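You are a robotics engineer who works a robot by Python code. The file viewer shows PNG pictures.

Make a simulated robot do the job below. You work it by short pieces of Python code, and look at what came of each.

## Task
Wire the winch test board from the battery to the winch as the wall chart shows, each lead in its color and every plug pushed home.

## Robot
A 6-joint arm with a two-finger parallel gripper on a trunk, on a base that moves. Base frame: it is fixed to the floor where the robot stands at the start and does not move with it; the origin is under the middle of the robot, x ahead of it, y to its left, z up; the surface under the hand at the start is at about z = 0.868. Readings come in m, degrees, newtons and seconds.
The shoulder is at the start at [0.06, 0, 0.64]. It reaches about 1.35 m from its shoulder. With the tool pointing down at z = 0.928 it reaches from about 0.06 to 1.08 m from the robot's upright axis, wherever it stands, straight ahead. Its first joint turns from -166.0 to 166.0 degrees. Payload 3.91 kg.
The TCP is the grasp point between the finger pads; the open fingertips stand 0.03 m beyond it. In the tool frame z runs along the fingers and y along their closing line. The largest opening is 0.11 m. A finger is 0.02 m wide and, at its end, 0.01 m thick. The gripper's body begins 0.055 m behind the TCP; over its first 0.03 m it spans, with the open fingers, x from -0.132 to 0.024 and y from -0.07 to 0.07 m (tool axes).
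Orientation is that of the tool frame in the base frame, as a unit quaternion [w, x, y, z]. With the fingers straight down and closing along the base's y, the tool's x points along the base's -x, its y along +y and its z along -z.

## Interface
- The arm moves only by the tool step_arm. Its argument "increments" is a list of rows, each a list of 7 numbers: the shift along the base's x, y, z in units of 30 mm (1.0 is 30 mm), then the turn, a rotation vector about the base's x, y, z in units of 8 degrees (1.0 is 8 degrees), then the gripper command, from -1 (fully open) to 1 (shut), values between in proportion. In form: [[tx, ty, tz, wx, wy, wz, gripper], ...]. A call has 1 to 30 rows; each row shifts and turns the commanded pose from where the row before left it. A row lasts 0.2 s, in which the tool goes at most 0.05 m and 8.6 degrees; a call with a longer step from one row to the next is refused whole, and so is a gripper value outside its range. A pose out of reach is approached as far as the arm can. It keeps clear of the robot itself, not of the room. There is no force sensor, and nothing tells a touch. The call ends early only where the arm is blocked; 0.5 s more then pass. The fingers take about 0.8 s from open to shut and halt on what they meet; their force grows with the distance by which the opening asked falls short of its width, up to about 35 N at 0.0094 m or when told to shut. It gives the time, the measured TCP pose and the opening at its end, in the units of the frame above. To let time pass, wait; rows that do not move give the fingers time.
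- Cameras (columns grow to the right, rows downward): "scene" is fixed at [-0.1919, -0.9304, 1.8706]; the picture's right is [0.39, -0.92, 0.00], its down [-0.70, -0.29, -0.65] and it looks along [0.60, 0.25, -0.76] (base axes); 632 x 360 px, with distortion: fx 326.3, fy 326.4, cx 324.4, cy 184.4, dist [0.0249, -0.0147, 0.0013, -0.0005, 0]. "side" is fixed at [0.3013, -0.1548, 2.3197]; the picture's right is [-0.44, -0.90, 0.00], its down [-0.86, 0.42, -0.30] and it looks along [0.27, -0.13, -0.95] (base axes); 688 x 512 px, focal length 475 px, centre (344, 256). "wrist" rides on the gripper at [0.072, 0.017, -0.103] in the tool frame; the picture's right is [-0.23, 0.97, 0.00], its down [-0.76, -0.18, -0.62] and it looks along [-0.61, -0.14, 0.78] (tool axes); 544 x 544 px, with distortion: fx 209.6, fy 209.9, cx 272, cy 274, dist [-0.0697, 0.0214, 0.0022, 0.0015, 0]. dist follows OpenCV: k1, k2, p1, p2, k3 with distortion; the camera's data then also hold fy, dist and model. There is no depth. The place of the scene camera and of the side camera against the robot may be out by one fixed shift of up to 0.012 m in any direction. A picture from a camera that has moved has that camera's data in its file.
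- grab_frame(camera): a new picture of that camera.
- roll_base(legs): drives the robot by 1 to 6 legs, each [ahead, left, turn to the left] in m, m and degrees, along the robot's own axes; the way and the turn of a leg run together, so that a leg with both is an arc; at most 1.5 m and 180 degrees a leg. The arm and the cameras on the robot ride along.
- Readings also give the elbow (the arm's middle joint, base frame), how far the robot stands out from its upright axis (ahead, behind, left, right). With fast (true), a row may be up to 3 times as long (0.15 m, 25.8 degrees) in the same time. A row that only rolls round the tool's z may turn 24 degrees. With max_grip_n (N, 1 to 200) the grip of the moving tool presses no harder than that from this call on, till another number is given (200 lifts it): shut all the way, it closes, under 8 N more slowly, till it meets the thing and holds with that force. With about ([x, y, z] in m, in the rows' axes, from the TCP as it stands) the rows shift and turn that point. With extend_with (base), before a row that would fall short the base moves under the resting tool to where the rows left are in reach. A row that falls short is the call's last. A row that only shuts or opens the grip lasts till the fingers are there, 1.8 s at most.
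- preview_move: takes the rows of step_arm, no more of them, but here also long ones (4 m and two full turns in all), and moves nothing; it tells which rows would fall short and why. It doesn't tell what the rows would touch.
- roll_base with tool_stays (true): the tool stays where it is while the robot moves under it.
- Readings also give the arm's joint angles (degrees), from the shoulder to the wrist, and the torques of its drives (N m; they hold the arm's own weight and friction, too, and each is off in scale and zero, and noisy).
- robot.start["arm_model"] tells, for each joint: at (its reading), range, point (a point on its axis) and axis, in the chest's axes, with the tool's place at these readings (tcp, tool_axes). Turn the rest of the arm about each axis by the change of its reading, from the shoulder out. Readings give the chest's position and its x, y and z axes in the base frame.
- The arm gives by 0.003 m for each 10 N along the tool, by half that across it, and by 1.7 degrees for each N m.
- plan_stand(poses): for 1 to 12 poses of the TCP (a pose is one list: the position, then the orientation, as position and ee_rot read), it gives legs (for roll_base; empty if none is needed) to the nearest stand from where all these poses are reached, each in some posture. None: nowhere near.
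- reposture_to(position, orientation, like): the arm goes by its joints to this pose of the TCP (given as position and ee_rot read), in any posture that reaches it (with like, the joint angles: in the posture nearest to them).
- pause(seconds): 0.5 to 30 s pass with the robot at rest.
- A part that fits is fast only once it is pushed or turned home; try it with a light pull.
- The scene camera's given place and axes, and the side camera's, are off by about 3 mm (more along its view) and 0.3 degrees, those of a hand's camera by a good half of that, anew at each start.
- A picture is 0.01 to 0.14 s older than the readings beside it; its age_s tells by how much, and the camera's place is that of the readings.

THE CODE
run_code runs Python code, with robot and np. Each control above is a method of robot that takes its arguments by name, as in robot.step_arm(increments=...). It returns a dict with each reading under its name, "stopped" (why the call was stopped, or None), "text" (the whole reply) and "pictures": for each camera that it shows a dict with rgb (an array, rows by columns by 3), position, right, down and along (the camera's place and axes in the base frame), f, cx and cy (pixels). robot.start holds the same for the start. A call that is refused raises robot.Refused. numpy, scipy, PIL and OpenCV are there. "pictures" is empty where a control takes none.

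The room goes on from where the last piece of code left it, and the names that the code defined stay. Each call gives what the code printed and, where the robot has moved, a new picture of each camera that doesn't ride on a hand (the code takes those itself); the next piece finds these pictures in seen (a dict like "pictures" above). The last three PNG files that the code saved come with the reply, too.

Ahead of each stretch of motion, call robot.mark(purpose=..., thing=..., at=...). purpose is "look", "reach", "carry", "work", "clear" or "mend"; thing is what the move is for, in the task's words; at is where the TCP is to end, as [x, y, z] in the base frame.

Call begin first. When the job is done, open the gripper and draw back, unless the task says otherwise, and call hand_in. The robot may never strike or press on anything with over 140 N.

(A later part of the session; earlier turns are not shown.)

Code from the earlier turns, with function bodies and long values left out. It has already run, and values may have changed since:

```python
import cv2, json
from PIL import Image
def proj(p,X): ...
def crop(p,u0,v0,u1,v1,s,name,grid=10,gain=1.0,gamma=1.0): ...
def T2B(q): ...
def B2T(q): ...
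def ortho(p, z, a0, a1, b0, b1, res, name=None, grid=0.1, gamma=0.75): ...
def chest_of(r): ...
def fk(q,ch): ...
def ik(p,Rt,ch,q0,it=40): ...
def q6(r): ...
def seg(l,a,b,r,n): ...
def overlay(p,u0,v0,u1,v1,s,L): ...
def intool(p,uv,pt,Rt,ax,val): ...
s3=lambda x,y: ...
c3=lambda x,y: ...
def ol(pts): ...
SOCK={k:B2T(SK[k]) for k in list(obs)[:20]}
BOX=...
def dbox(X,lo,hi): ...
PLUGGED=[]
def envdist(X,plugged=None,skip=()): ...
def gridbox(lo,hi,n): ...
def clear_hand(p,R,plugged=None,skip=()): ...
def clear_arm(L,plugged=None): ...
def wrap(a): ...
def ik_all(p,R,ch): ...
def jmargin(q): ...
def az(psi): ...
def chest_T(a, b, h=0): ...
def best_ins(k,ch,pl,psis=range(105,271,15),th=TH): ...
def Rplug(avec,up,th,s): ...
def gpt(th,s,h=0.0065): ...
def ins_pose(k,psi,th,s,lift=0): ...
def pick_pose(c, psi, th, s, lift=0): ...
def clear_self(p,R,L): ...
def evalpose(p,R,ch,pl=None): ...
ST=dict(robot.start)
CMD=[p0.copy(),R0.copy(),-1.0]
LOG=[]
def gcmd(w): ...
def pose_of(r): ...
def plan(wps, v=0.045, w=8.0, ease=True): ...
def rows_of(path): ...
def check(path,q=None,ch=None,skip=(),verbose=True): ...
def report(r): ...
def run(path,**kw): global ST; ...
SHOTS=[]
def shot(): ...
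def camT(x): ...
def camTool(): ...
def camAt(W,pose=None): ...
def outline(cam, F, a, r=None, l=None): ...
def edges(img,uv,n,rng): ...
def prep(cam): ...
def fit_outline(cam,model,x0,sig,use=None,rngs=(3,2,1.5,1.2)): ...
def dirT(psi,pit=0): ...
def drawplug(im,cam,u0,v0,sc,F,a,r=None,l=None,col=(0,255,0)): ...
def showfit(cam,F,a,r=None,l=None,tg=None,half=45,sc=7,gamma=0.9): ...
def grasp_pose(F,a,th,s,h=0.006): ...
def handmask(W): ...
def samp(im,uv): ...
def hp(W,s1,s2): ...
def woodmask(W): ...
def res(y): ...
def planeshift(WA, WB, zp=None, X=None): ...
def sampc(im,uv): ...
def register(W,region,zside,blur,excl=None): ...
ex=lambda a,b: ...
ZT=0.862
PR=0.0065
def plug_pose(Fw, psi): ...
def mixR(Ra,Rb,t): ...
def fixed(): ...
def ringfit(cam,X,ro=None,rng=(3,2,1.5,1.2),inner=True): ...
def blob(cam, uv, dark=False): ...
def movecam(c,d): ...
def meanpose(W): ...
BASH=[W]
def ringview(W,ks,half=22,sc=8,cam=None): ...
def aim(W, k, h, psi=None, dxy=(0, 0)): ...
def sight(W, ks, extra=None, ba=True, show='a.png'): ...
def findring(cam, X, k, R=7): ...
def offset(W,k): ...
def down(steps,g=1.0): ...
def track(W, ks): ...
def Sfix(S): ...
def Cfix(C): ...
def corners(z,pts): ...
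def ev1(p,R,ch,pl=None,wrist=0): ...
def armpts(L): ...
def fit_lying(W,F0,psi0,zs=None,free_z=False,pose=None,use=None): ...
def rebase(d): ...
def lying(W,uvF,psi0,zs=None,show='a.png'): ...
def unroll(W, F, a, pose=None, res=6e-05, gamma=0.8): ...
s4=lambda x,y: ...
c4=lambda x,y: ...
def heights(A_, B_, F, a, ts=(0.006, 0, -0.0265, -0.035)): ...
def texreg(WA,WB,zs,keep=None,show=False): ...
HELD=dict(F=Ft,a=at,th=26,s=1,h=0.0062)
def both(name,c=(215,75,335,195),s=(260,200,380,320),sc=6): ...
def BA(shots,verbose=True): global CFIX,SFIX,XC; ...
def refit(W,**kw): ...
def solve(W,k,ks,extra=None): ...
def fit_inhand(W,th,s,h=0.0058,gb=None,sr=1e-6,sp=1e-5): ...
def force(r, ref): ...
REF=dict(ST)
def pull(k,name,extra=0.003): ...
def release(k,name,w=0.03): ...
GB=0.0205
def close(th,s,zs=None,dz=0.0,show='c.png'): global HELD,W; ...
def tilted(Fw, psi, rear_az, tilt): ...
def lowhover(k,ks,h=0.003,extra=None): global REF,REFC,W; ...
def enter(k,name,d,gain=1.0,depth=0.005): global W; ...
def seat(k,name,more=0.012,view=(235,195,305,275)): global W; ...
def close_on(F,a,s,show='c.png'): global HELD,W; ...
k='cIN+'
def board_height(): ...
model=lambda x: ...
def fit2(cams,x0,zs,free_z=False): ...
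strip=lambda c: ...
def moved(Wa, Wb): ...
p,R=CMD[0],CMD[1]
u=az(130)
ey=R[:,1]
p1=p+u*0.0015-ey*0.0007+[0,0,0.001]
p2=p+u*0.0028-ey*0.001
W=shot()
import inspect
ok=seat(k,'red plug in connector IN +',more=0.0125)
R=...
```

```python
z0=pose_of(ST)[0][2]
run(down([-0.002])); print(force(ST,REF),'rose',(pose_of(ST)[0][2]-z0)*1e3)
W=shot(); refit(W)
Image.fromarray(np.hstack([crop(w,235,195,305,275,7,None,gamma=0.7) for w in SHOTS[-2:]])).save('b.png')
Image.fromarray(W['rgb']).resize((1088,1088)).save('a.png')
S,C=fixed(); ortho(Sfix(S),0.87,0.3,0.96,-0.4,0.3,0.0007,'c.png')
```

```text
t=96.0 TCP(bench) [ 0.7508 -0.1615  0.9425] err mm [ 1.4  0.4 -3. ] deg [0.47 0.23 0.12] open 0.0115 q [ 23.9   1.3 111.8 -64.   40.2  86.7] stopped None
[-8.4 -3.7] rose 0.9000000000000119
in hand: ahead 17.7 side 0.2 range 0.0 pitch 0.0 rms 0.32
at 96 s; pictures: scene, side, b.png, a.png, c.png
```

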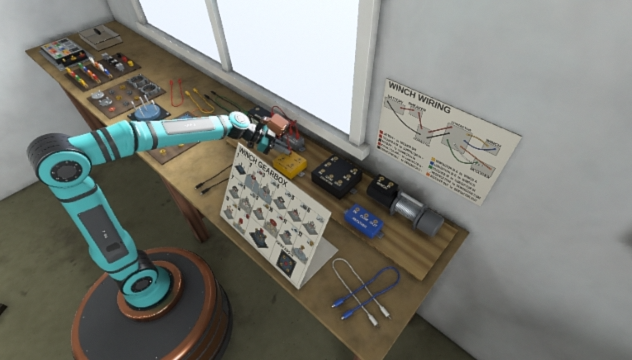

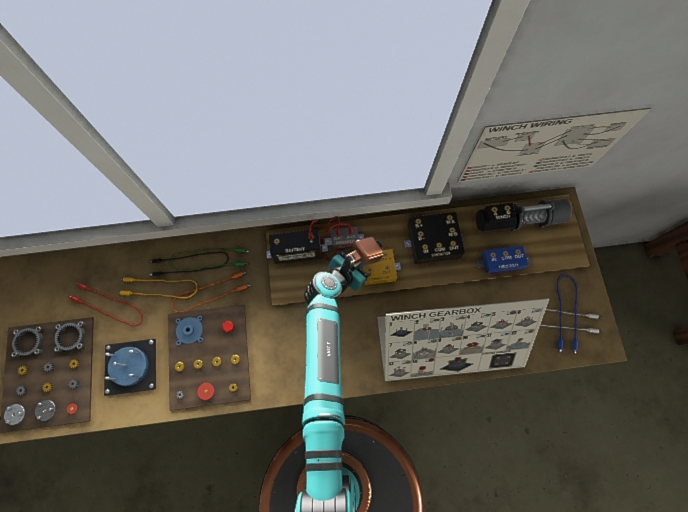

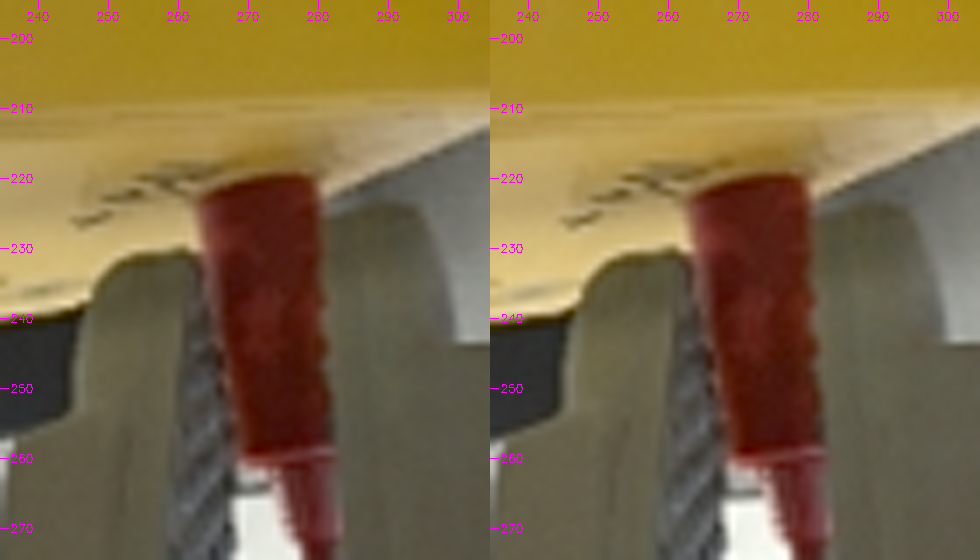

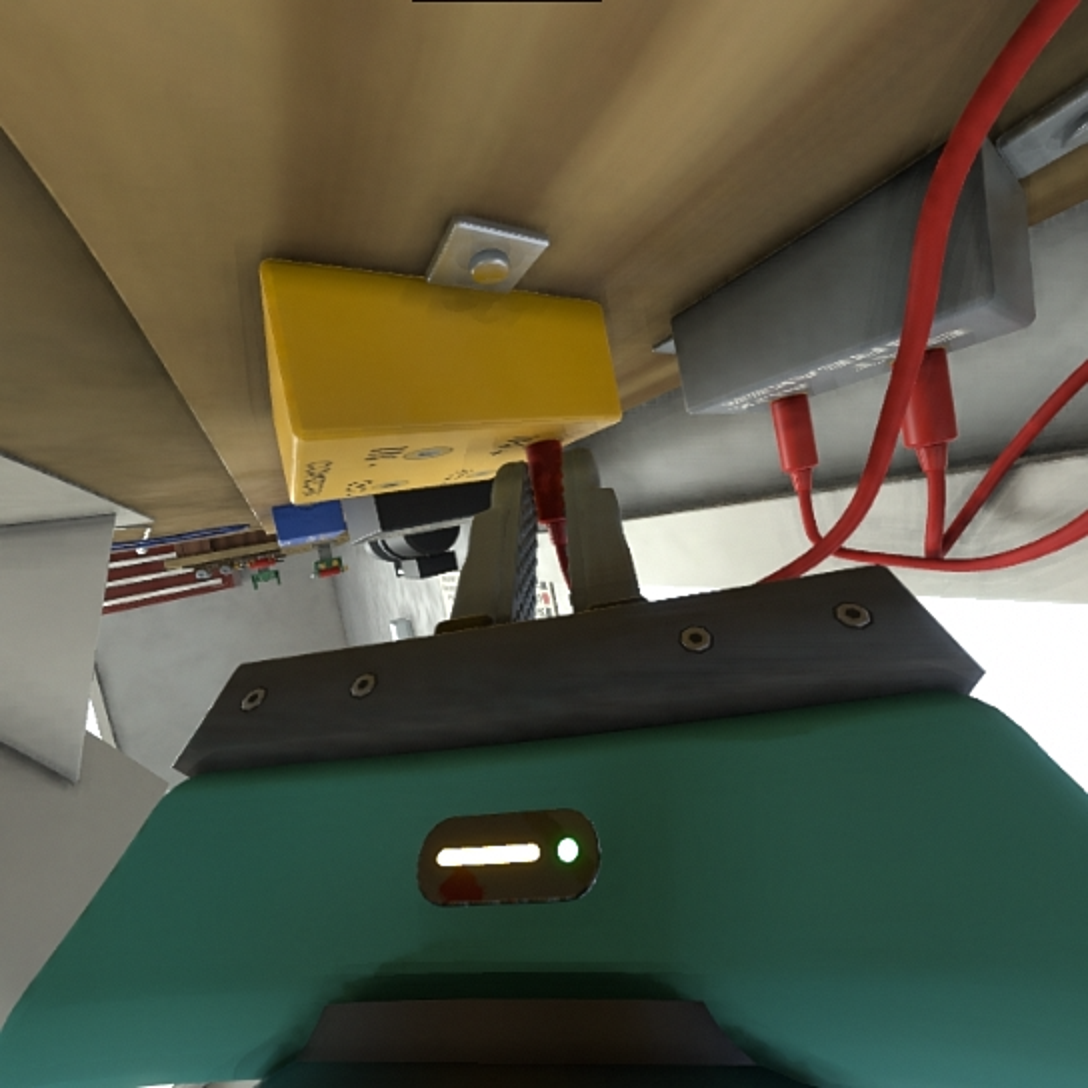

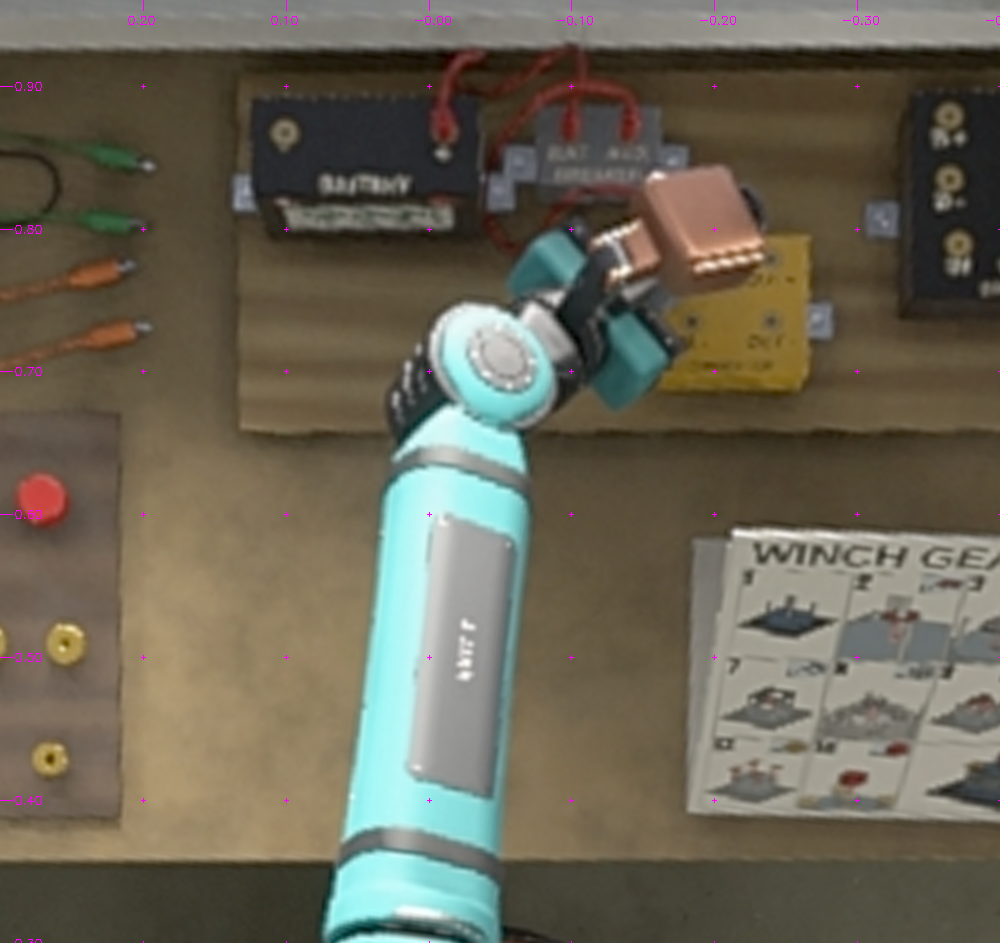

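```python
S,C=fixed()
i1=ortho(Cfix(C),ZT+PR,0.33,0.75,-0.2,0.22,0.0005,'a.png',grid=0.05)
crop(C,170,130,260,215,11,'b.png',gamma=0.7)
```

```text
at 96 s; pictures: a.png, b.png
```

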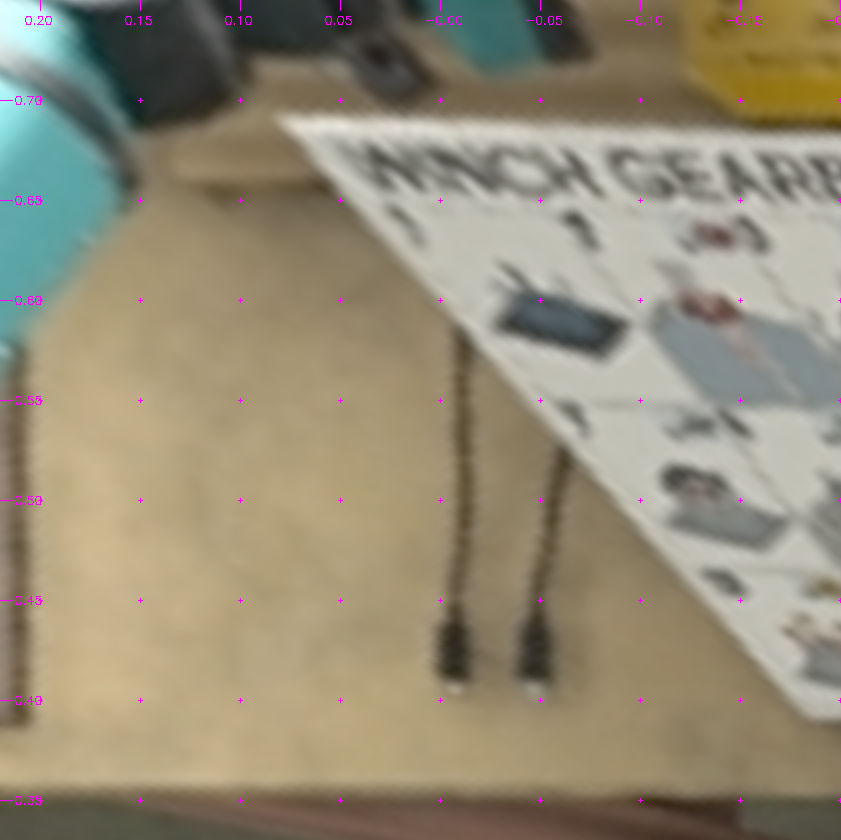

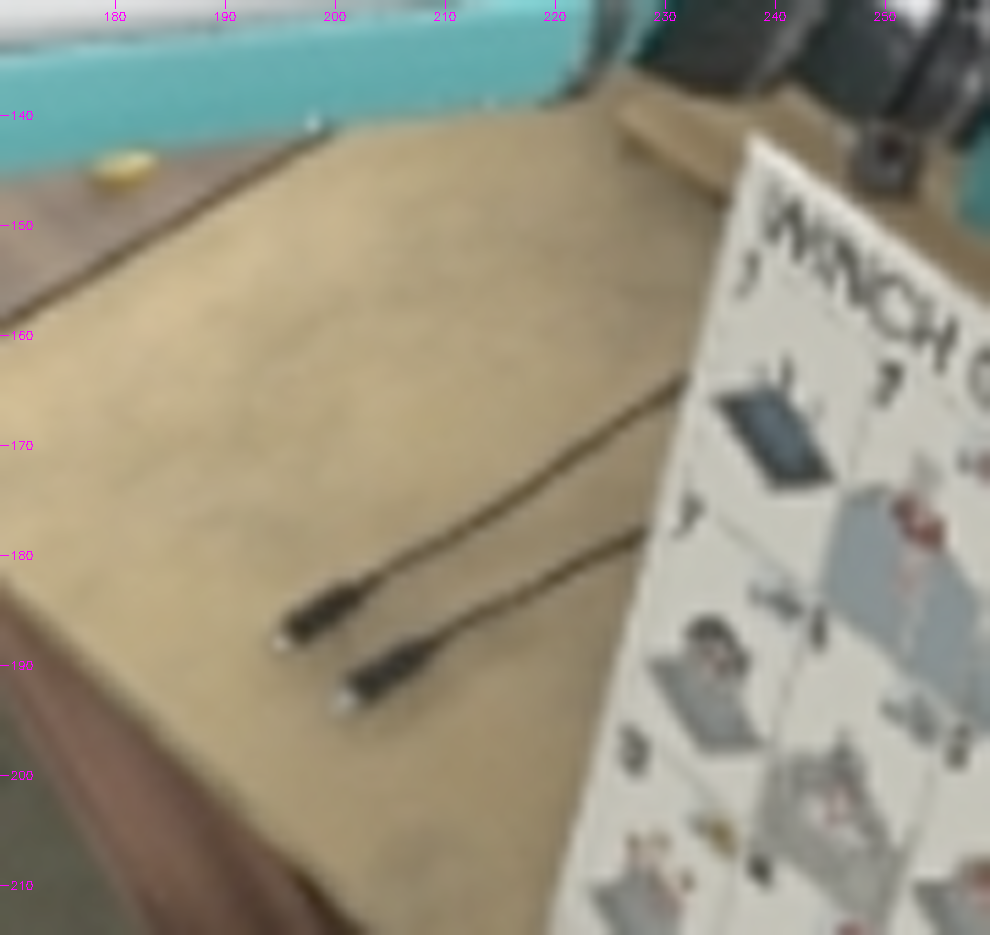

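```python
ch=chest_of(ST); pl=PLUGGED+['cIN+']
for b in(-0.007,-0.047):
  for th,s in((26,1),(30,1),(55,-1)):
    p,R=pick_pose([0.409+GB,b,ZT+PR],180,th,s); print('pick',b,th,s,ev1(p,R,ch,pl))
for kk in('bat-','cIN-'):
  for psi in(90,100,110,120,130,140,150,160,180):
    p,R=ins_pose(kk,psi,28,1); print(kk,psi,ev1(p,R,ch,pl))
```

```text
pick -0.007 26 1 hand=28 housing/table | q=[ 22 -10 121  -1  95  -3] arm=116 wrist/table self=11
pick -0.007 30 1 hand=18 housing/table | q=[ 22  -8 120  -2  98  -3] arm=112 wrist/table self=9
pick -0.007 55 -1 hand=8 cam/table | q=[ 21   1 118  -2 116 177] arm=67 wrist/table self=-41
pick -0.047 26 1 hand=28 housing/table | q=[ 27  -9 121  -3  95  -7] arm=79 wrist/card self=11
pick -0.047 30 1 hand=18 housing/table | q=[ 27  -8 120  -4  98  -7] arm=81 wrist/card self=8
pick -0.047 55 -1 hand=8 cam/table | q=[ 26   1 118  -6 115 174] arm=67 wrist/table self=-39
bat- 90 hand=2 body/sill | q=[ -1  23  79 -58 101 111] arm=47 wrist/sill self=7
bat- 100 hand=18 body/sill | q=[ -2  20  84 -60  92 107] arm=68 wrist/sill self=14
bat- 110 hand=30 fing/battery | q=[ -2  16  89 -63  83 104] arm=89 wrist/sill self=22
bat- 120 hand=29 fing/battery | q=[ -2  13  94 -65  74 101] arm=103 wrist/battery self=29
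bat- 130 hand=30 fing/battery | q=[ -1  10  98 -67  64  98] arm=99 wrist/battery self=35
bat- 140 hand=31 fing/battery | q=[  0   7 102 -69  54  94] arm=97 wrist/battery self=41
bat- 150 hand=31 fing/battery | q=[  2   4 105 -69  43  89] arm=96 wrist/battery self=46
bat- 160 hand=31 fing/battery | q=[  5   2 108 -68  32  82] arm=97 wrist/battery self=51
bat- 180 hand=29 fing/battery | q=[ 12   0 110 -38  11  40] arm=101 wrist/battery self=55
cIN- 90 hand=10 body/battery | q=[ 18  10 104 -64  80 112] arm=39 wrist/battery self=21
cIN- 100 hand=31 body/battery | q=[ 18   7 108 -67  71 108] arm=62 wrist/battery self=28
cIN- 110 hand=30 fing/connector | q=[ 19   3 112 -71  61 105] arm=85 wrist/battery self=34
cIN- 120 hand=30 fing/connector | q=[ 21   0 115 -74  51 102] arm=93 wrist/board self=40
cIN- 130 hand=32 fing/connector | q=[ 23  -2 118 -77  40  98] arm=96 wrist/board self=45
cIN- 140 hand=33 fing/connector | q=[ 26  -4 120 -79  29  94] arm=86 wrist/card self=49
cIN- 150 hand=34 fing/connector | q=[ 30  -6 122 -79  17  88] arm=51 wrist/card self=52
cIN- 160 hand=32 fing/connector | q=[ 34  -7 123 -64   5  66] arm=11 wrist/card self=54
cIN- 180 hand=30 fing/connector | q=[ 42  -6 121  79  21 -90] arm=-26 fore/card self=52
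at 96 s; pictures: none, as the robot has not moved
```

```python
release('cIN+','red plug in connector IN +',w=0.03)
p0,R0=CMD[0].copy(),CMD[1].copy(); g=gcmd(0.032)
F0=T2B([0.409,-0.007,ZT+PR]); a0=az(180); th=28
pg,Rg=grasp_pose(F0,a0,th,1)
run([(p0-R0[:,2]*0.02,R0,g),(p0-R0[:,2]*0.05,R0,g)])
wps=[(p0-R0[:,2]*0.10+[0,0,0.02],mixR(R0,Rg,0.12),g),(T2B([0.53,-0.02,1.0]),mixR(R0,Rg,0.65),g),(pg+[0,0,0.032],Rg,g)]
path=plan(wps); c=check(path)
if c and c['hand']>0.015 and c['arm']>0.03:
    robot.mark(purpose='reach',thing='black lead, first plug',at=[float(v) for v in pg]); run(path)
    W=shot(); F,a,dW=lying(W,F0,180,ZT); Image.fromarray(W['rgb']).resize((816,816)).save('b.png')
```

```text
t=96.8 TCP(bench) [ 0.7475 -0.1605  0.9409] err mm [-1.9  1.3 -1.8] deg [ 0.13 -0.04  0.15] open 0.0304 q [ 23.8   1.3 112.  -64.8  40.2  87.3] stopped None
t=98.0 TCP(bench) [ 0.7221 -0.1309  0.9708] err mm [-0.6 -0.9  0.4] deg [ 0.23 -0.07  0.2 ] open 0.0327 q [ 20.9  -2.3 112.6 -61.9  44.   85.1] stopped None
n=14 hand 56 housing/table@13 arm 120 wrist/card@13 self 6 jm 15 dq 13 min|j6| 46 q [ 22. -10. 118.  -2. 100.  -3.]
t=101.4 TCP(bench) [ 0.4378 -0.0064  0.9252] err mm [-1.   0.6 -0.5] deg [ 0.32 -0.01 -0.38] open 0.0327 q [ 22.1 -10.2 118.1  -1.1  99.9  -3. ] stopped None
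face [ 0.4119 -0.005   0.8685] psi 177.2 rms 0.26 | by size dz 11.1 | pose-cmd [-0.5  0.8 -0.2]
at 101 s; pictures: scene, side, a.png, b.png
```

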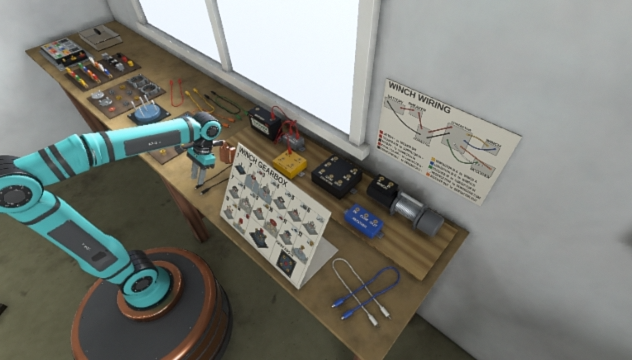

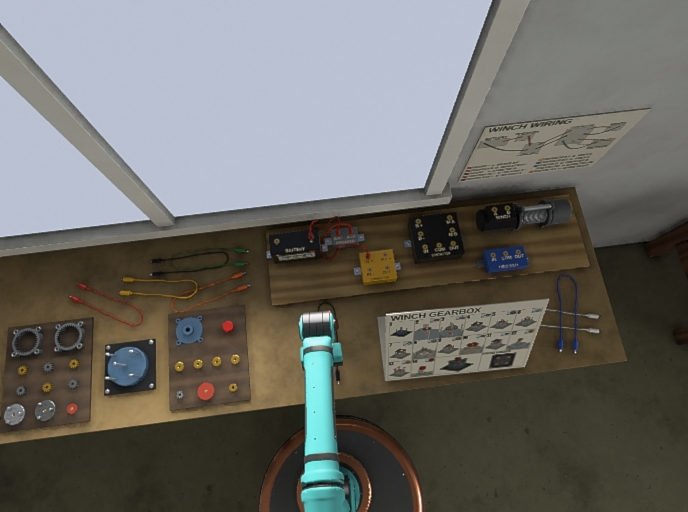

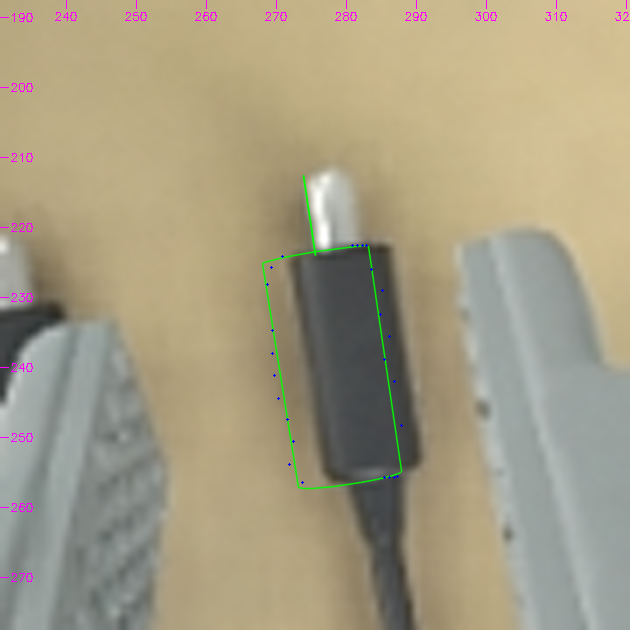

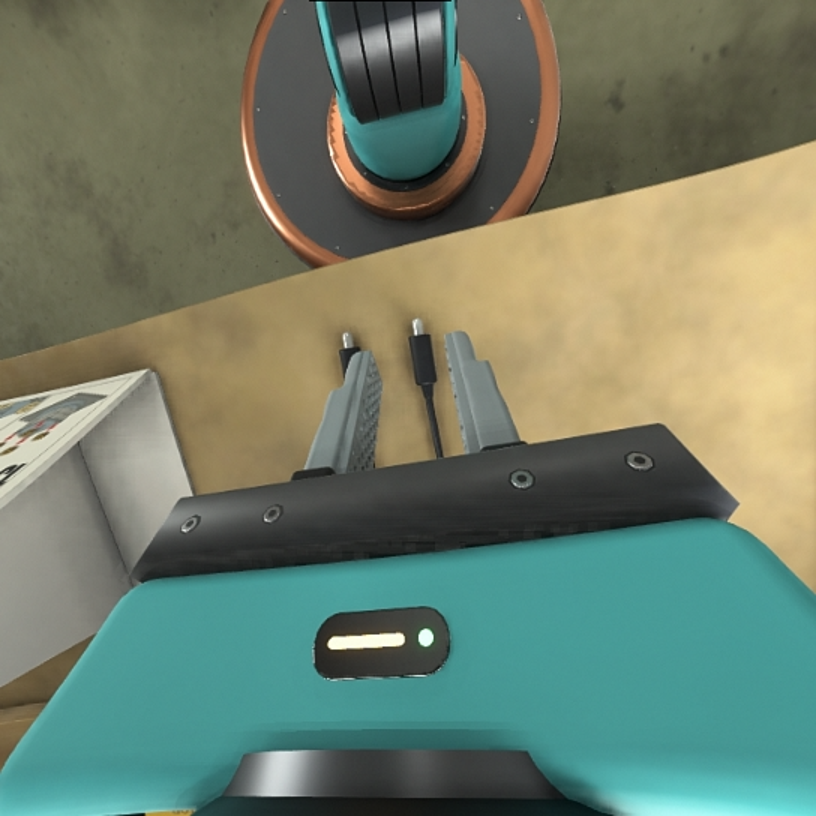

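```python
F,a,dW=lying(W,(279.5,223),178,ZT)
```

```text
face [ 0.4118 -0.002   0.8685] psi 177.1 rms 0.44 | by size dz -4.9 | pose-cmd [-0.5  0.8 -0.2]
at 101 s; pictures: a.png
```

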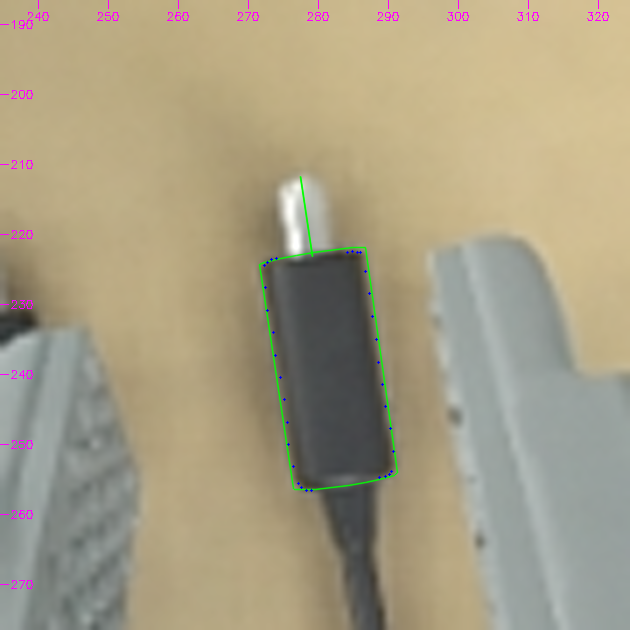

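```python
def coarse(cam,F0,psi0,rad=0.012,dpsi=12,pitch=0):
    img=cv2.GaussianBlur(cam['rgb'].astype(np.float32),(0,0),0.8); best=(-1,)
    def smp(xy): return cv2.remap(img,xy[...,0].astype(np.float32),xy[...,1].astype(np.float32),cv2.INTER_LINEAR)
    D=np.array([[i,j,0] for i in np.arange(-rad,rad+1e-6,0.001) for j in np.arange(-rad,rad+1e-6,0.001)])
    for ps in np.arange(psi0-dpsi,psi0+dpsi+0.1,3):
        P_,Tn,kd=outline(cam,F0,dirT(ps,pitch)); uv0=proj(cam,P_); tt=proj(cam,P_+Tn*1e-4)-uv0; tt/=np.linalg.norm(tt,axis=1)[:,None]; n=np.c_[-tt[:,1],tt[:,0]]
        uv=proj(cam,(P_[None]+D[:,None]).reshape(-1,3)).reshape(len(D),-1,2)
        g=np.sqrt(np.linalg.norm(smp(uv+n)-smp(uv-n),axis=2)); sc=g[:,:9].mean(1)*g[:,9:18].mean(1)*g[:,18:26].mean(1)*g[:,26:].mean(1)
        i=np.argmax(sc)
        if sc[i]>best[0]: best=(sc[i],F0+D[i],ps)
    return best[1],best[2]
def lying2(W,F0,psi0,zs=None,show='a.png',**kw):
    F1,ps=coarse(camAt(W,meanpose(W)),np.array(F0),psi0,**kw); return lying(W,F1,ps,zs,show)
print(lying2(W,F0,180,ZT,None)[0]-F)
def grip(F,a,dW,th,s,zs,h=0.006):
    pg,Rg=grasp_pose(F,a,th,s,h); Rg=Rg@W['R'].T@W['cmd'][1]; pg=pg-dW*[1,1,0]
    path=plan([(pg+[0,0,0.012],Rg,CMD[2]),(pg,Rg,CMD[2])],v=0.02); c=check(path)
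    if c is None: return
    run(path); close(th,s,zs)
grip(F,a,dW,th,1,ZT); Wc=W
```

```text
face [ 0.4118 -0.0019  0.8685] psi 177.1 rms 0.44 | by size dz -4.9 | pose-cmd [-0.5  0.8 -0.2]
[0. 0. 0.]
n=2 hand 23 housing/table@1 arm 115 wrist/table@1 self 9 jm 17 dq 2 min|j6| 96 q [ 22.  -9. 120.  -1.  96.  -0.]
t=102.4 TCP(bench) [ 0.4419 -0.0032  0.8926] err mm [-0.2  1.1 -1.1] deg [ 0.18  0.1  -0.19] open 0.0327 q [ 22.1  -9.  120.4  -0.3  96.5  -0.5] stopped None
t=103.0 TCP(bench) [ 0.441  -0.003   0.8939] err mm [-1.1  1.2  0.2] deg [ 0.18  0.1  -0.19] open 0.0111 q [ 22.1  -9.  120.4  -0.3  96.6  -0.5] stopped None
corner above surface 1.1 mm
in hand: ahead 20.2 side 0.1 range 0.0 pitch 0.0 rms 0.27
at 103 s; pictures: scene, side, c.png
```

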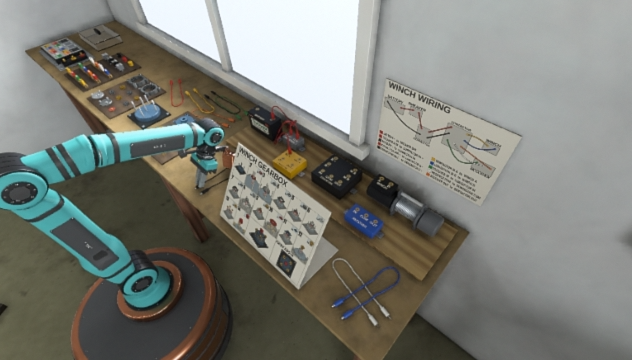

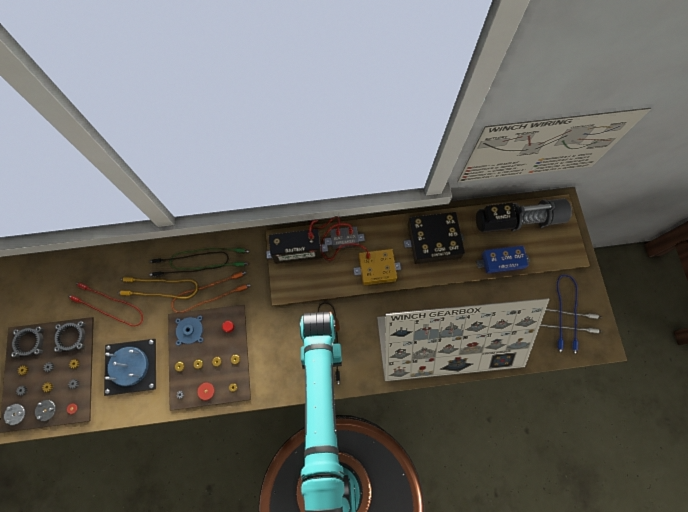

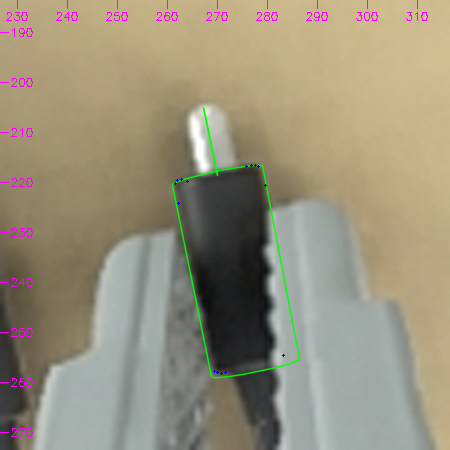

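```python
def tails(path,step=2):
    for x,R,g in path[::step]+[path[-1]]:
        t=B2T(-R@HELD['a']); z=B2T(-R[:,2]); Fw=B2T(x+R@HELD['F'])
        print(np.round(Fw,3),'tail az %.0f el %.0f | hand az %.0f el %.0f'%(np.degrees(np.arctan2(t[1],t[0]))%360,np.degrees(np.arcsin(t[2])),np.degrees(np.arctan2(z[1],z[0]))%360,np.degrees(np.arcsin(z[2]))))
k='bat-'; psi=112
p0,R0=CMD[0].copy(),CMD[1].copy()
p1,R1=tilted(T2B([0.53,0.04,1.19]),psi,200,38)
p2,R2=tilted(T2B([0.72,0.085,1.10]),psi,200,22)
p3,R3=plug_pose(T2B(SOCK[k]+[0,0,0.036]),psi)
wps=[(p0+[0,0,0.05],R0,1.),(T2B([0.46,0.02,1.07]),mixR(R0,R1,0.5),1.),(p1,R1,1.),(p2,R2,1.),(p3,R3,1.)]
path=plan(wps,v=0.032,w=6.5); check(path); tails(path)
```

```text
n=35 hand 40 housing/table@0 arm 114 wrist/sill@34 self 4 jm 13 dq 8 min|j6| 71 q [ -2.  15.  87. -63.  83. 100.]
[ 0.413 -0.003  0.885] tail az 358 el -0 | hand az 358 el 62
[ 0.416 -0.001  0.933] tail az 354 el 5 | hand az 357 el 67
[0.423 0.003 0.959] tail az 346 el 15 | hand az 356 el 76
[0.433 0.009 0.978] tail az 339 el 25 | hand az 9 el 86
[0.444 0.014 0.996] tail az 330 el 35 | hand az 147 el 83
[0.456 0.02  1.016] tail az 319 el 44 | hand az 152 el 74
[0.468 0.023 1.043] tail az 306 el 53 | hand az 150 el 64
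[0.479 0.027 1.078] tail az 287 el 60 | hand az 147 el 54
[0.491 0.03  1.118] tail az 262 el 63 | hand az 143 el 45
[0.504 0.033 1.155] tail az 235 el 62 | hand az 138 el 35
[0.519 0.037 1.181] tail az 212 el 57 | hand az 133 el 27
[0.546 0.047 1.185] tail az 200 el 55 | hand az 129 el 21
[0.6   0.062 1.162] tail az 200 el 59 | hand az 127 el 23
[0.654 0.074 1.136] tail az 200 el 63 | hand az 125 el 24
[0.707 0.084 1.108] tail az 200 el 67 | hand az 124 el 25
[0.756 0.088 1.073] tail az 200 el 75 | hand az 120 el 26
[0.801 0.091 1.034] tail az 200 el 84 | hand az 115 el 28
code94:4: RuntimeWarning: invalid value encountered in arcsin
  print(np.round(Fw,3),'tail az %.0f el %.0f | hand az %.0f el %.0f'%(np.degrees(np.arctan2(t[1],t[0]))%360,np.degrees(np.arcsin(t[2])),np.degrees(np.arctan2(z[1],z[0]))%360,np.degrees(np.arcsin(z[2]))))
[0.832 0.091 1.003] tail az 28 el nan | hand az 112 el 28
[0.832 0.091 1.003] tail az 28 el nan | hand az 112 el 28
at 103 s; pictures: none, as the robot has not moved
```

```python
wps[0]=(p0+[0,0,0.04],mixR(R0,R1,0.09),1.)
path=plan(wps,v=0.032,w=6.5); c=check(path)
robot.mark(purpose='carry',thing='black lead, plug to battery -',at=[float(v) for v in p3])
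n=len(path); run(path[:n-7]); rest=path[n-7:]
W=shot(); moved(Wc,W); Image.fromarray(W['rgb']).resize((816,816)).save('b.png')
S,C=both('a.png',c=(170,60,310,210),s=(240,220,390,400),sc=5)
```

```text
n=33 hand 43 housing/table@0 arm 114 wrist/sill@32 self 11 jm 19 dq 8 min|j6| 71 q [ -2.  15.  87. -63.  83. 100.]
t=109.2 TCP(bench) [0.6576 0.1011 1.1503] err mm [0.2 2.4 1. ] deg [-0.25 -0.23  0.11] open 0.011 q [ -6.6  -5.   99.6 -66.4  79.7 118.7] stopped None
shift in hand [ 0.5 -0.9  0.3] rms 0.43 opening 0.0111 0.011
at 110 s; pictures: scene, side, b.png, a.png
```

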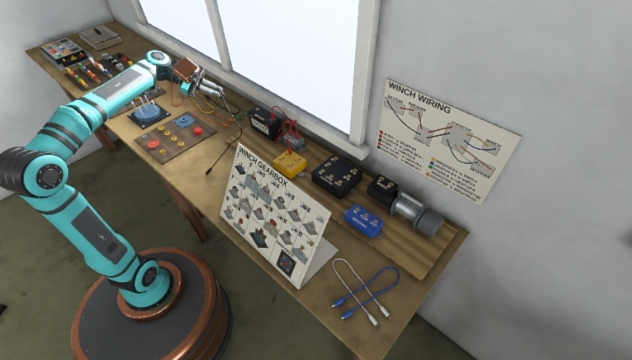

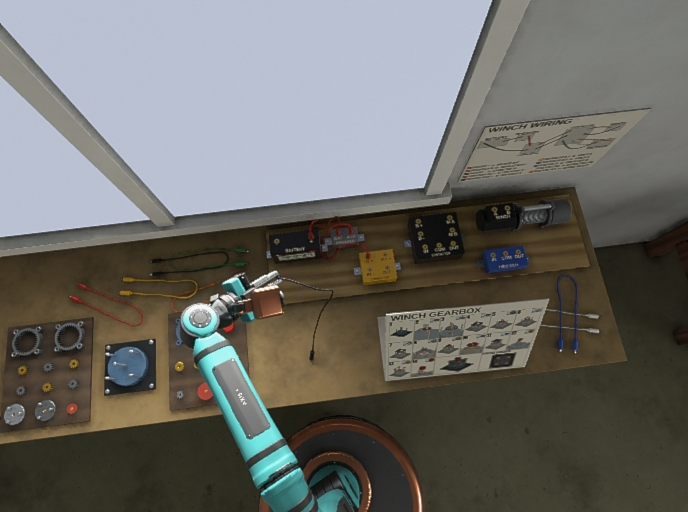

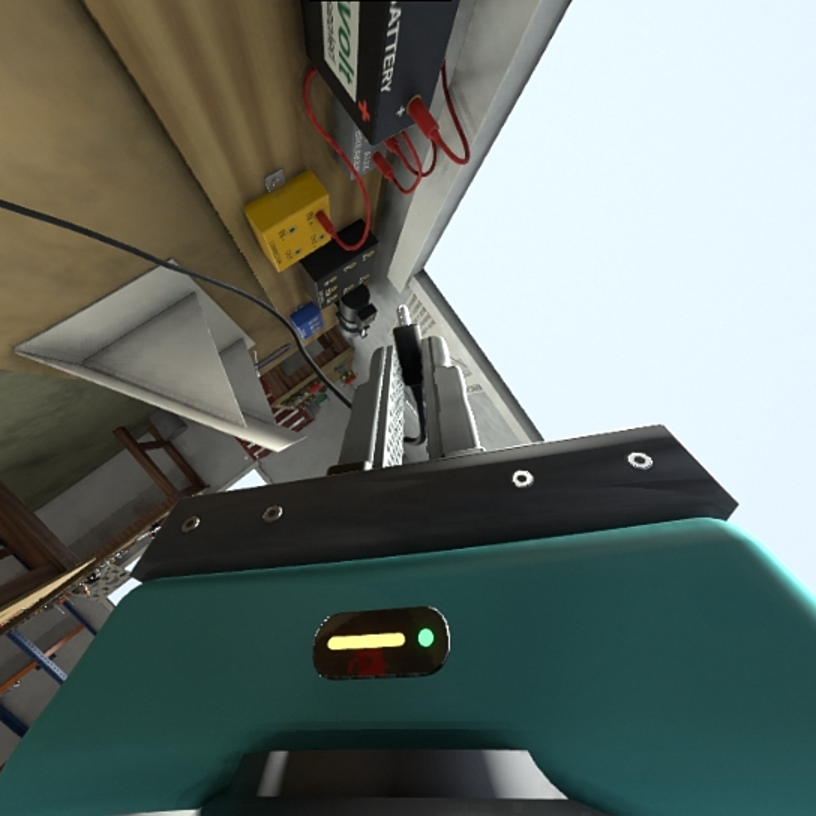

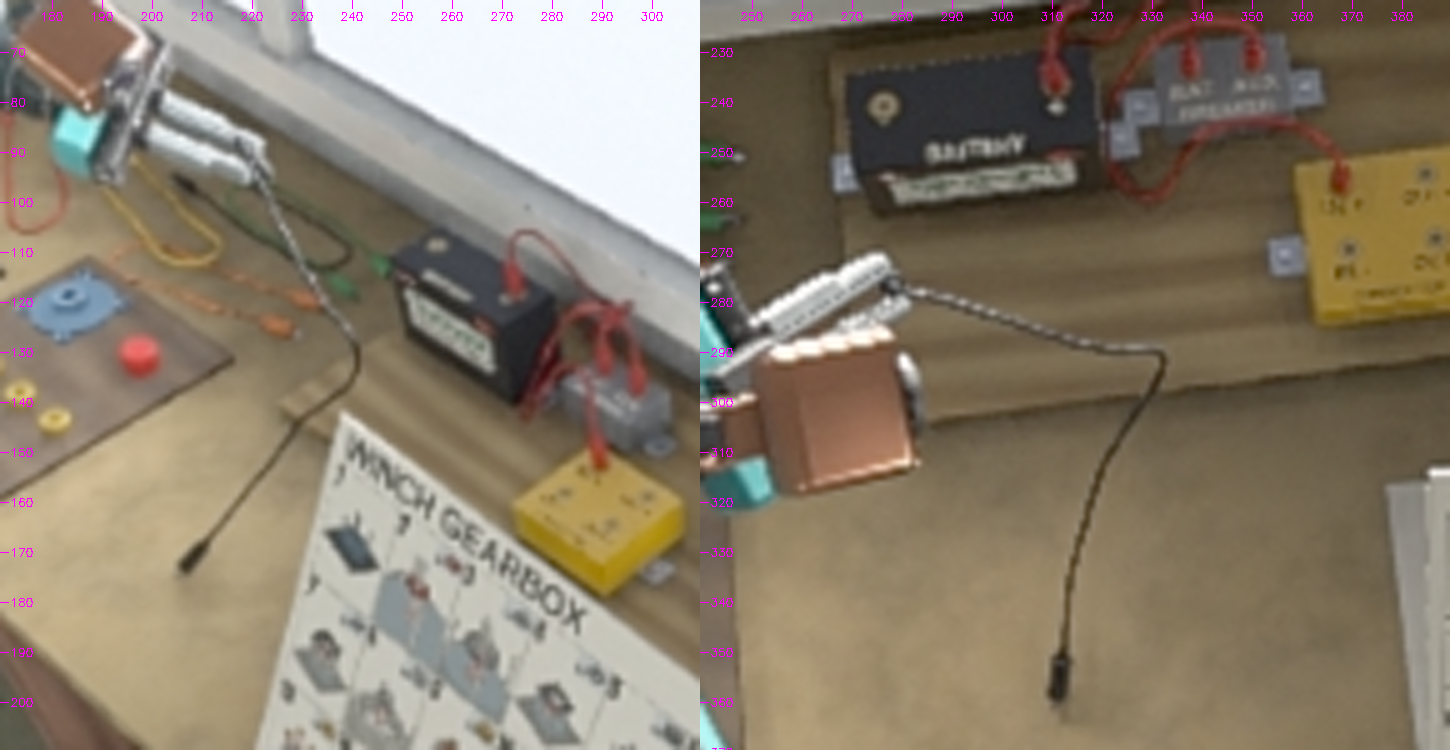

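```python
run(rest); W=shot(); d=solve(W,k,['bat-','cIN-','cOUT-','cOUT+'])
Image.fromarray(W['rgb']).resize((816,816)).save('b.png')
S,C=both('a.png',c=(190,70,310,190),s=(240,210,360,370),sc=5)
```

```text
t=111.4 TCP(bench) [0.8204 0.114  1.0317] err mm [-1.4 -0.6 -0.5] deg [ 0.11 -0.06  0.26] open 0.011 q [ -1.9  14.6  87.6 -62.8  82.9 100.3] stopped None
bat- [ 1.6 -0.2] r 7.2 e 0.08 f 1.00; cIN- [ 0.5 -0.2] r 7.7 e 0.16 f 0.97; cOUT- [-5.5 -6.2] r 7.6 e 0.14 f 0.97; cOUT+ [1.8 1.6] r 6.3 e 0.10 f 0.47; 
rms 2.59 mount [ 0.6 -1.6  1.1] [ 0.11 -0.15 -0.1 ] scale 0.0015
shot 58 d [-0.8  0.  -0.2] [-0.34  0.01  0.16] {'bat-': (-0.0, -0.0), 'cIN-': (-0.9, -1.0), 'cOUT-': (5.1, 5.0)}
in hand: ahead 20.9 side 0.3 range 0.0 pitch 0.0 rms 0.28
pin tip - socket (mm) [-1.4 -0.2 25.4] toward hand 0.3 sideways 1.3 axis [ 0.1 -0.3]
sigma [0.4 1.1 0.4] pose-cmd [-1.4 -0.2 -0.5]
at 114 s; pictures: scene, side, c.png, b.png, a.png
```

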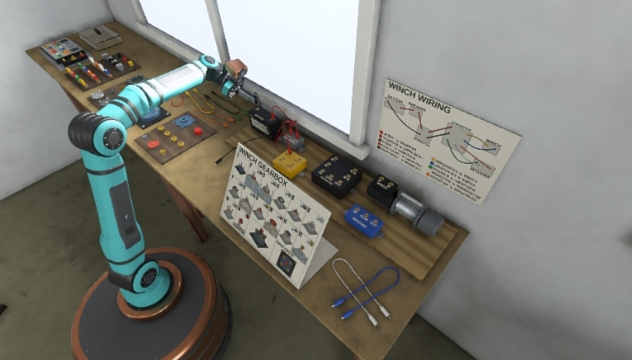

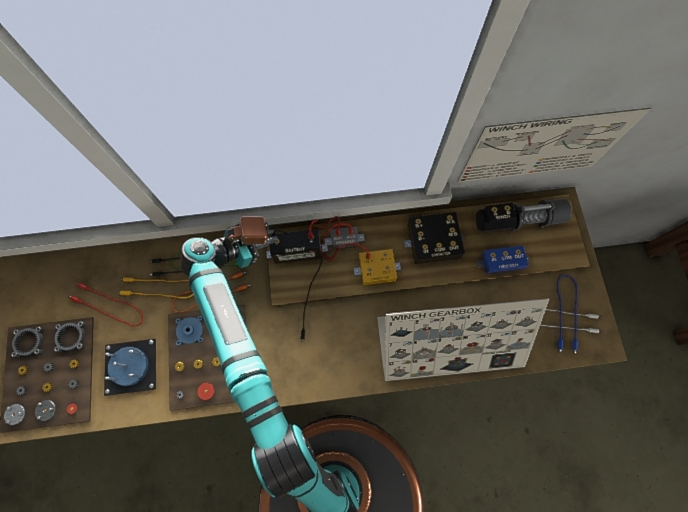

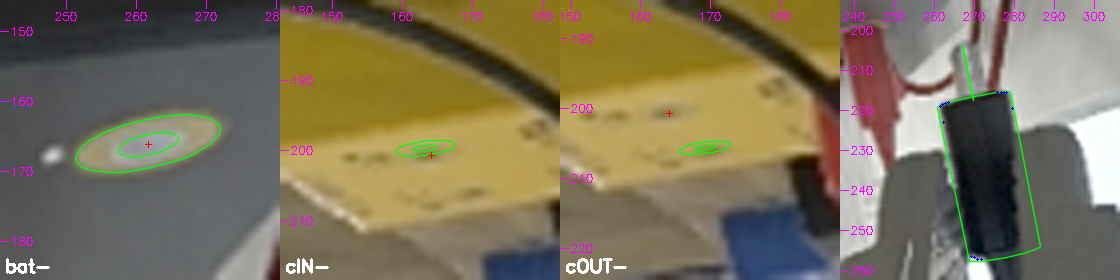

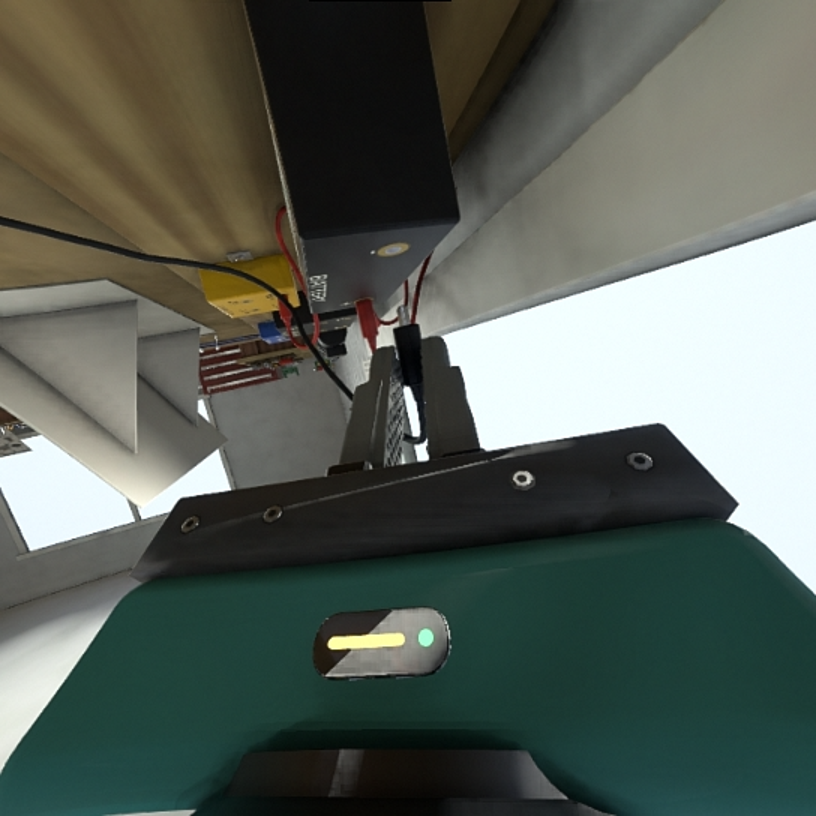

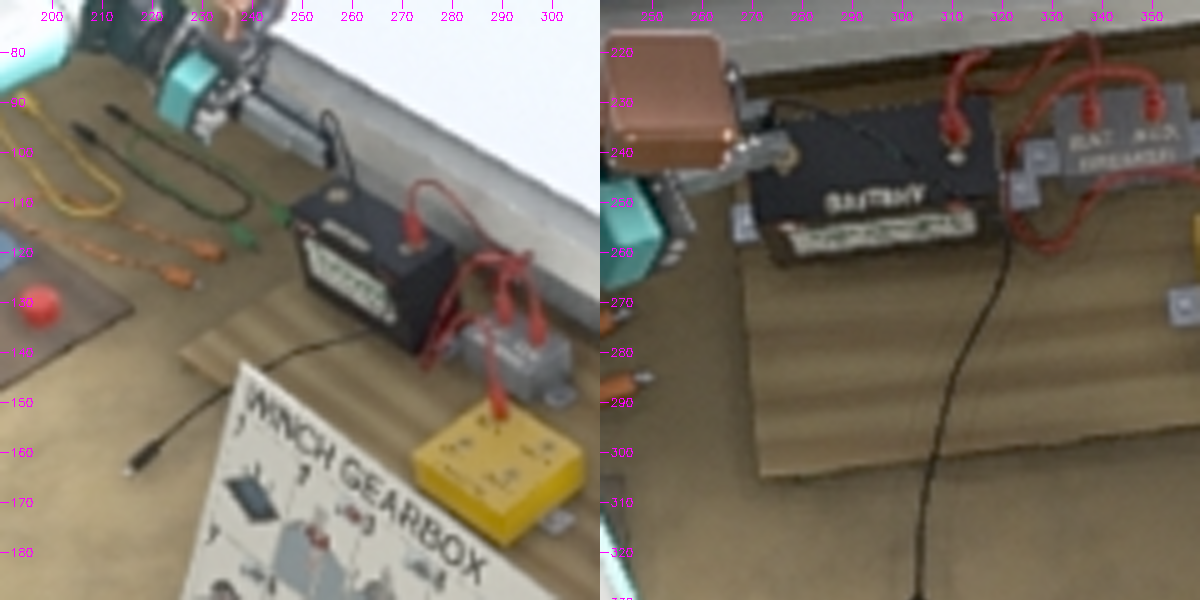

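```python
W['obs'].pop('cOUT-'); W['obs'].pop('cIN-'); rel=BA(BASH); offset(W,k); print(SOCK[k])
d=lowhover(k,['bat-'],h=0.004)
crop(W,225,165,315,255,7,'b.png',gamma=0.7)
```

```text
rms 0.69 mount [ 0.4 -1.5  1. ] [ 0.14 -0.07 -0.11] scale 0.0017
shot 58 d [-0.8 -0.2 -0.1] [-0.    0.01 -0.  ] {'bat-': (-0.0, 0.0)}
pin tip - socket (mm) [-1.4 -0.3 25.4] toward hand 0.3 sideways 1.4 axis [0.1 0.1]
[0.8319 0.0907 0.9671]
n=4 hand 40 body/sill@2 arm 100 wrist/sill@2 self 24 jm 32 dq 1 min|j6| 82 q [ -2.  16.  89. -63.  82. 102.]
t=117.0 TCP(bench) [0.8229 0.1145 1.01  ] err mm [-0.4 -0.4 -0.7] deg [ 0.17 -0.12  0.22] open 0.011 q [ -1.9  15.1  89.1 -63.1  81.9 102.2] stopped None
bat- [-0.8 -0.6] r 7.0 e 0.13 f 0.94; 
rms 0.68 mount [ 0.4 -1.5  1. ] [ 0.14 -0.07 -0.11] scale 0.0017
shot 59 d [-0.1 -0.1  0.5] [-0.  0. -0.] {'bat-': (-0.0, 0.0)}
in hand: ahead 20.9 side 0.2 range 0.0 pitch 0.0 rms 0.42
pin tip - socket (mm) [1.  0.4 4.5] toward hand 0.0 sideways -1.0 axis [-0.  0.]
sigma [0.4 1.3 0.3] pose-cmd [-0.3  0.   0.1]
at 117 s; pictures: scene, side, c.png, b.png
```

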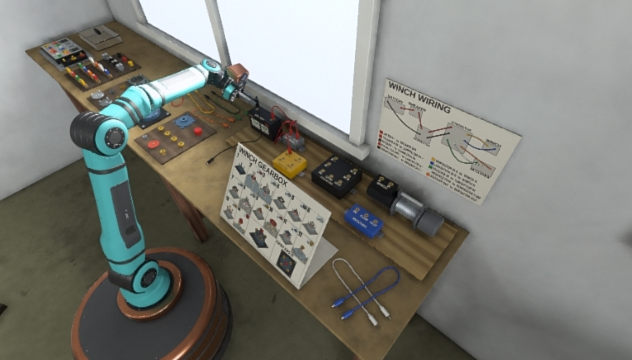

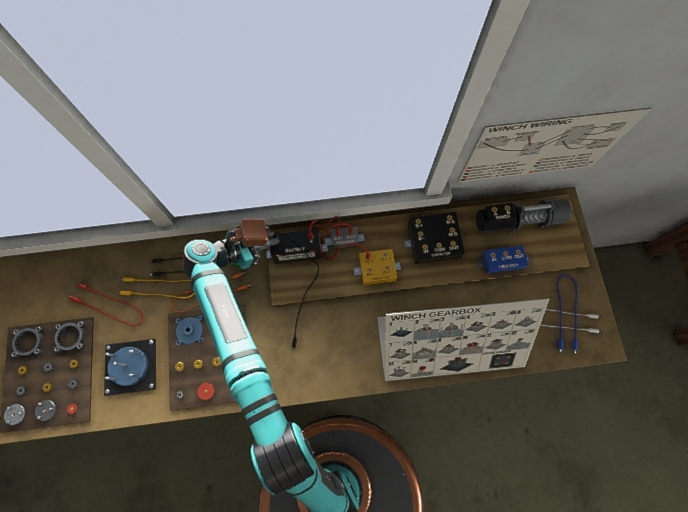

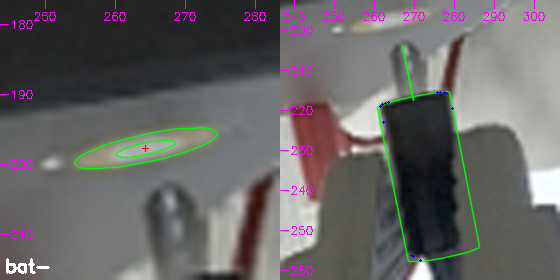

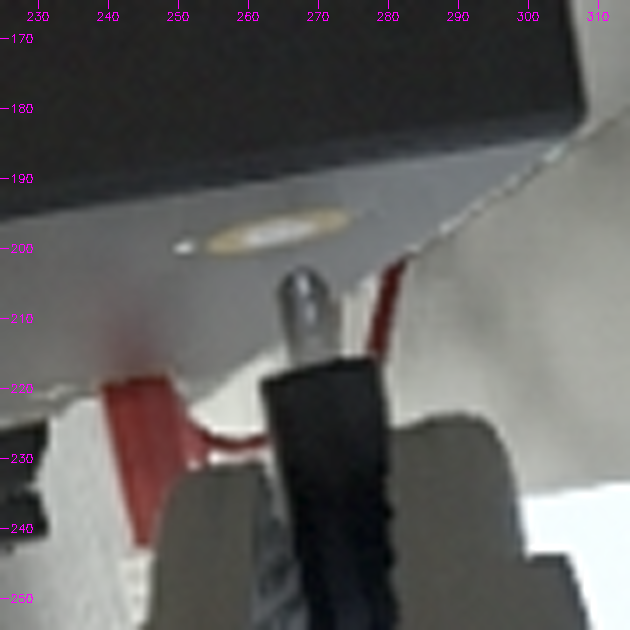

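```python
enter(k,'black plug in battery -',d,gain=1.4,depth=0.0045)
```

```text
t=118.4 TCP(bench) [0.8217 0.1161 1.0033] err mm [-0.2  1.8  1.6] deg [-0.1  -0.56  0.32] open 0.0115 q [ -2.   15.   90.2 -63.6  81.4 103.4] stopped None
force [7.2 5. ]
in hand: ahead 21.0 side 0.9 range 0.0 pitch 0.0 rms 0.33
at 119 s; pictures: scene, side, b.png
```

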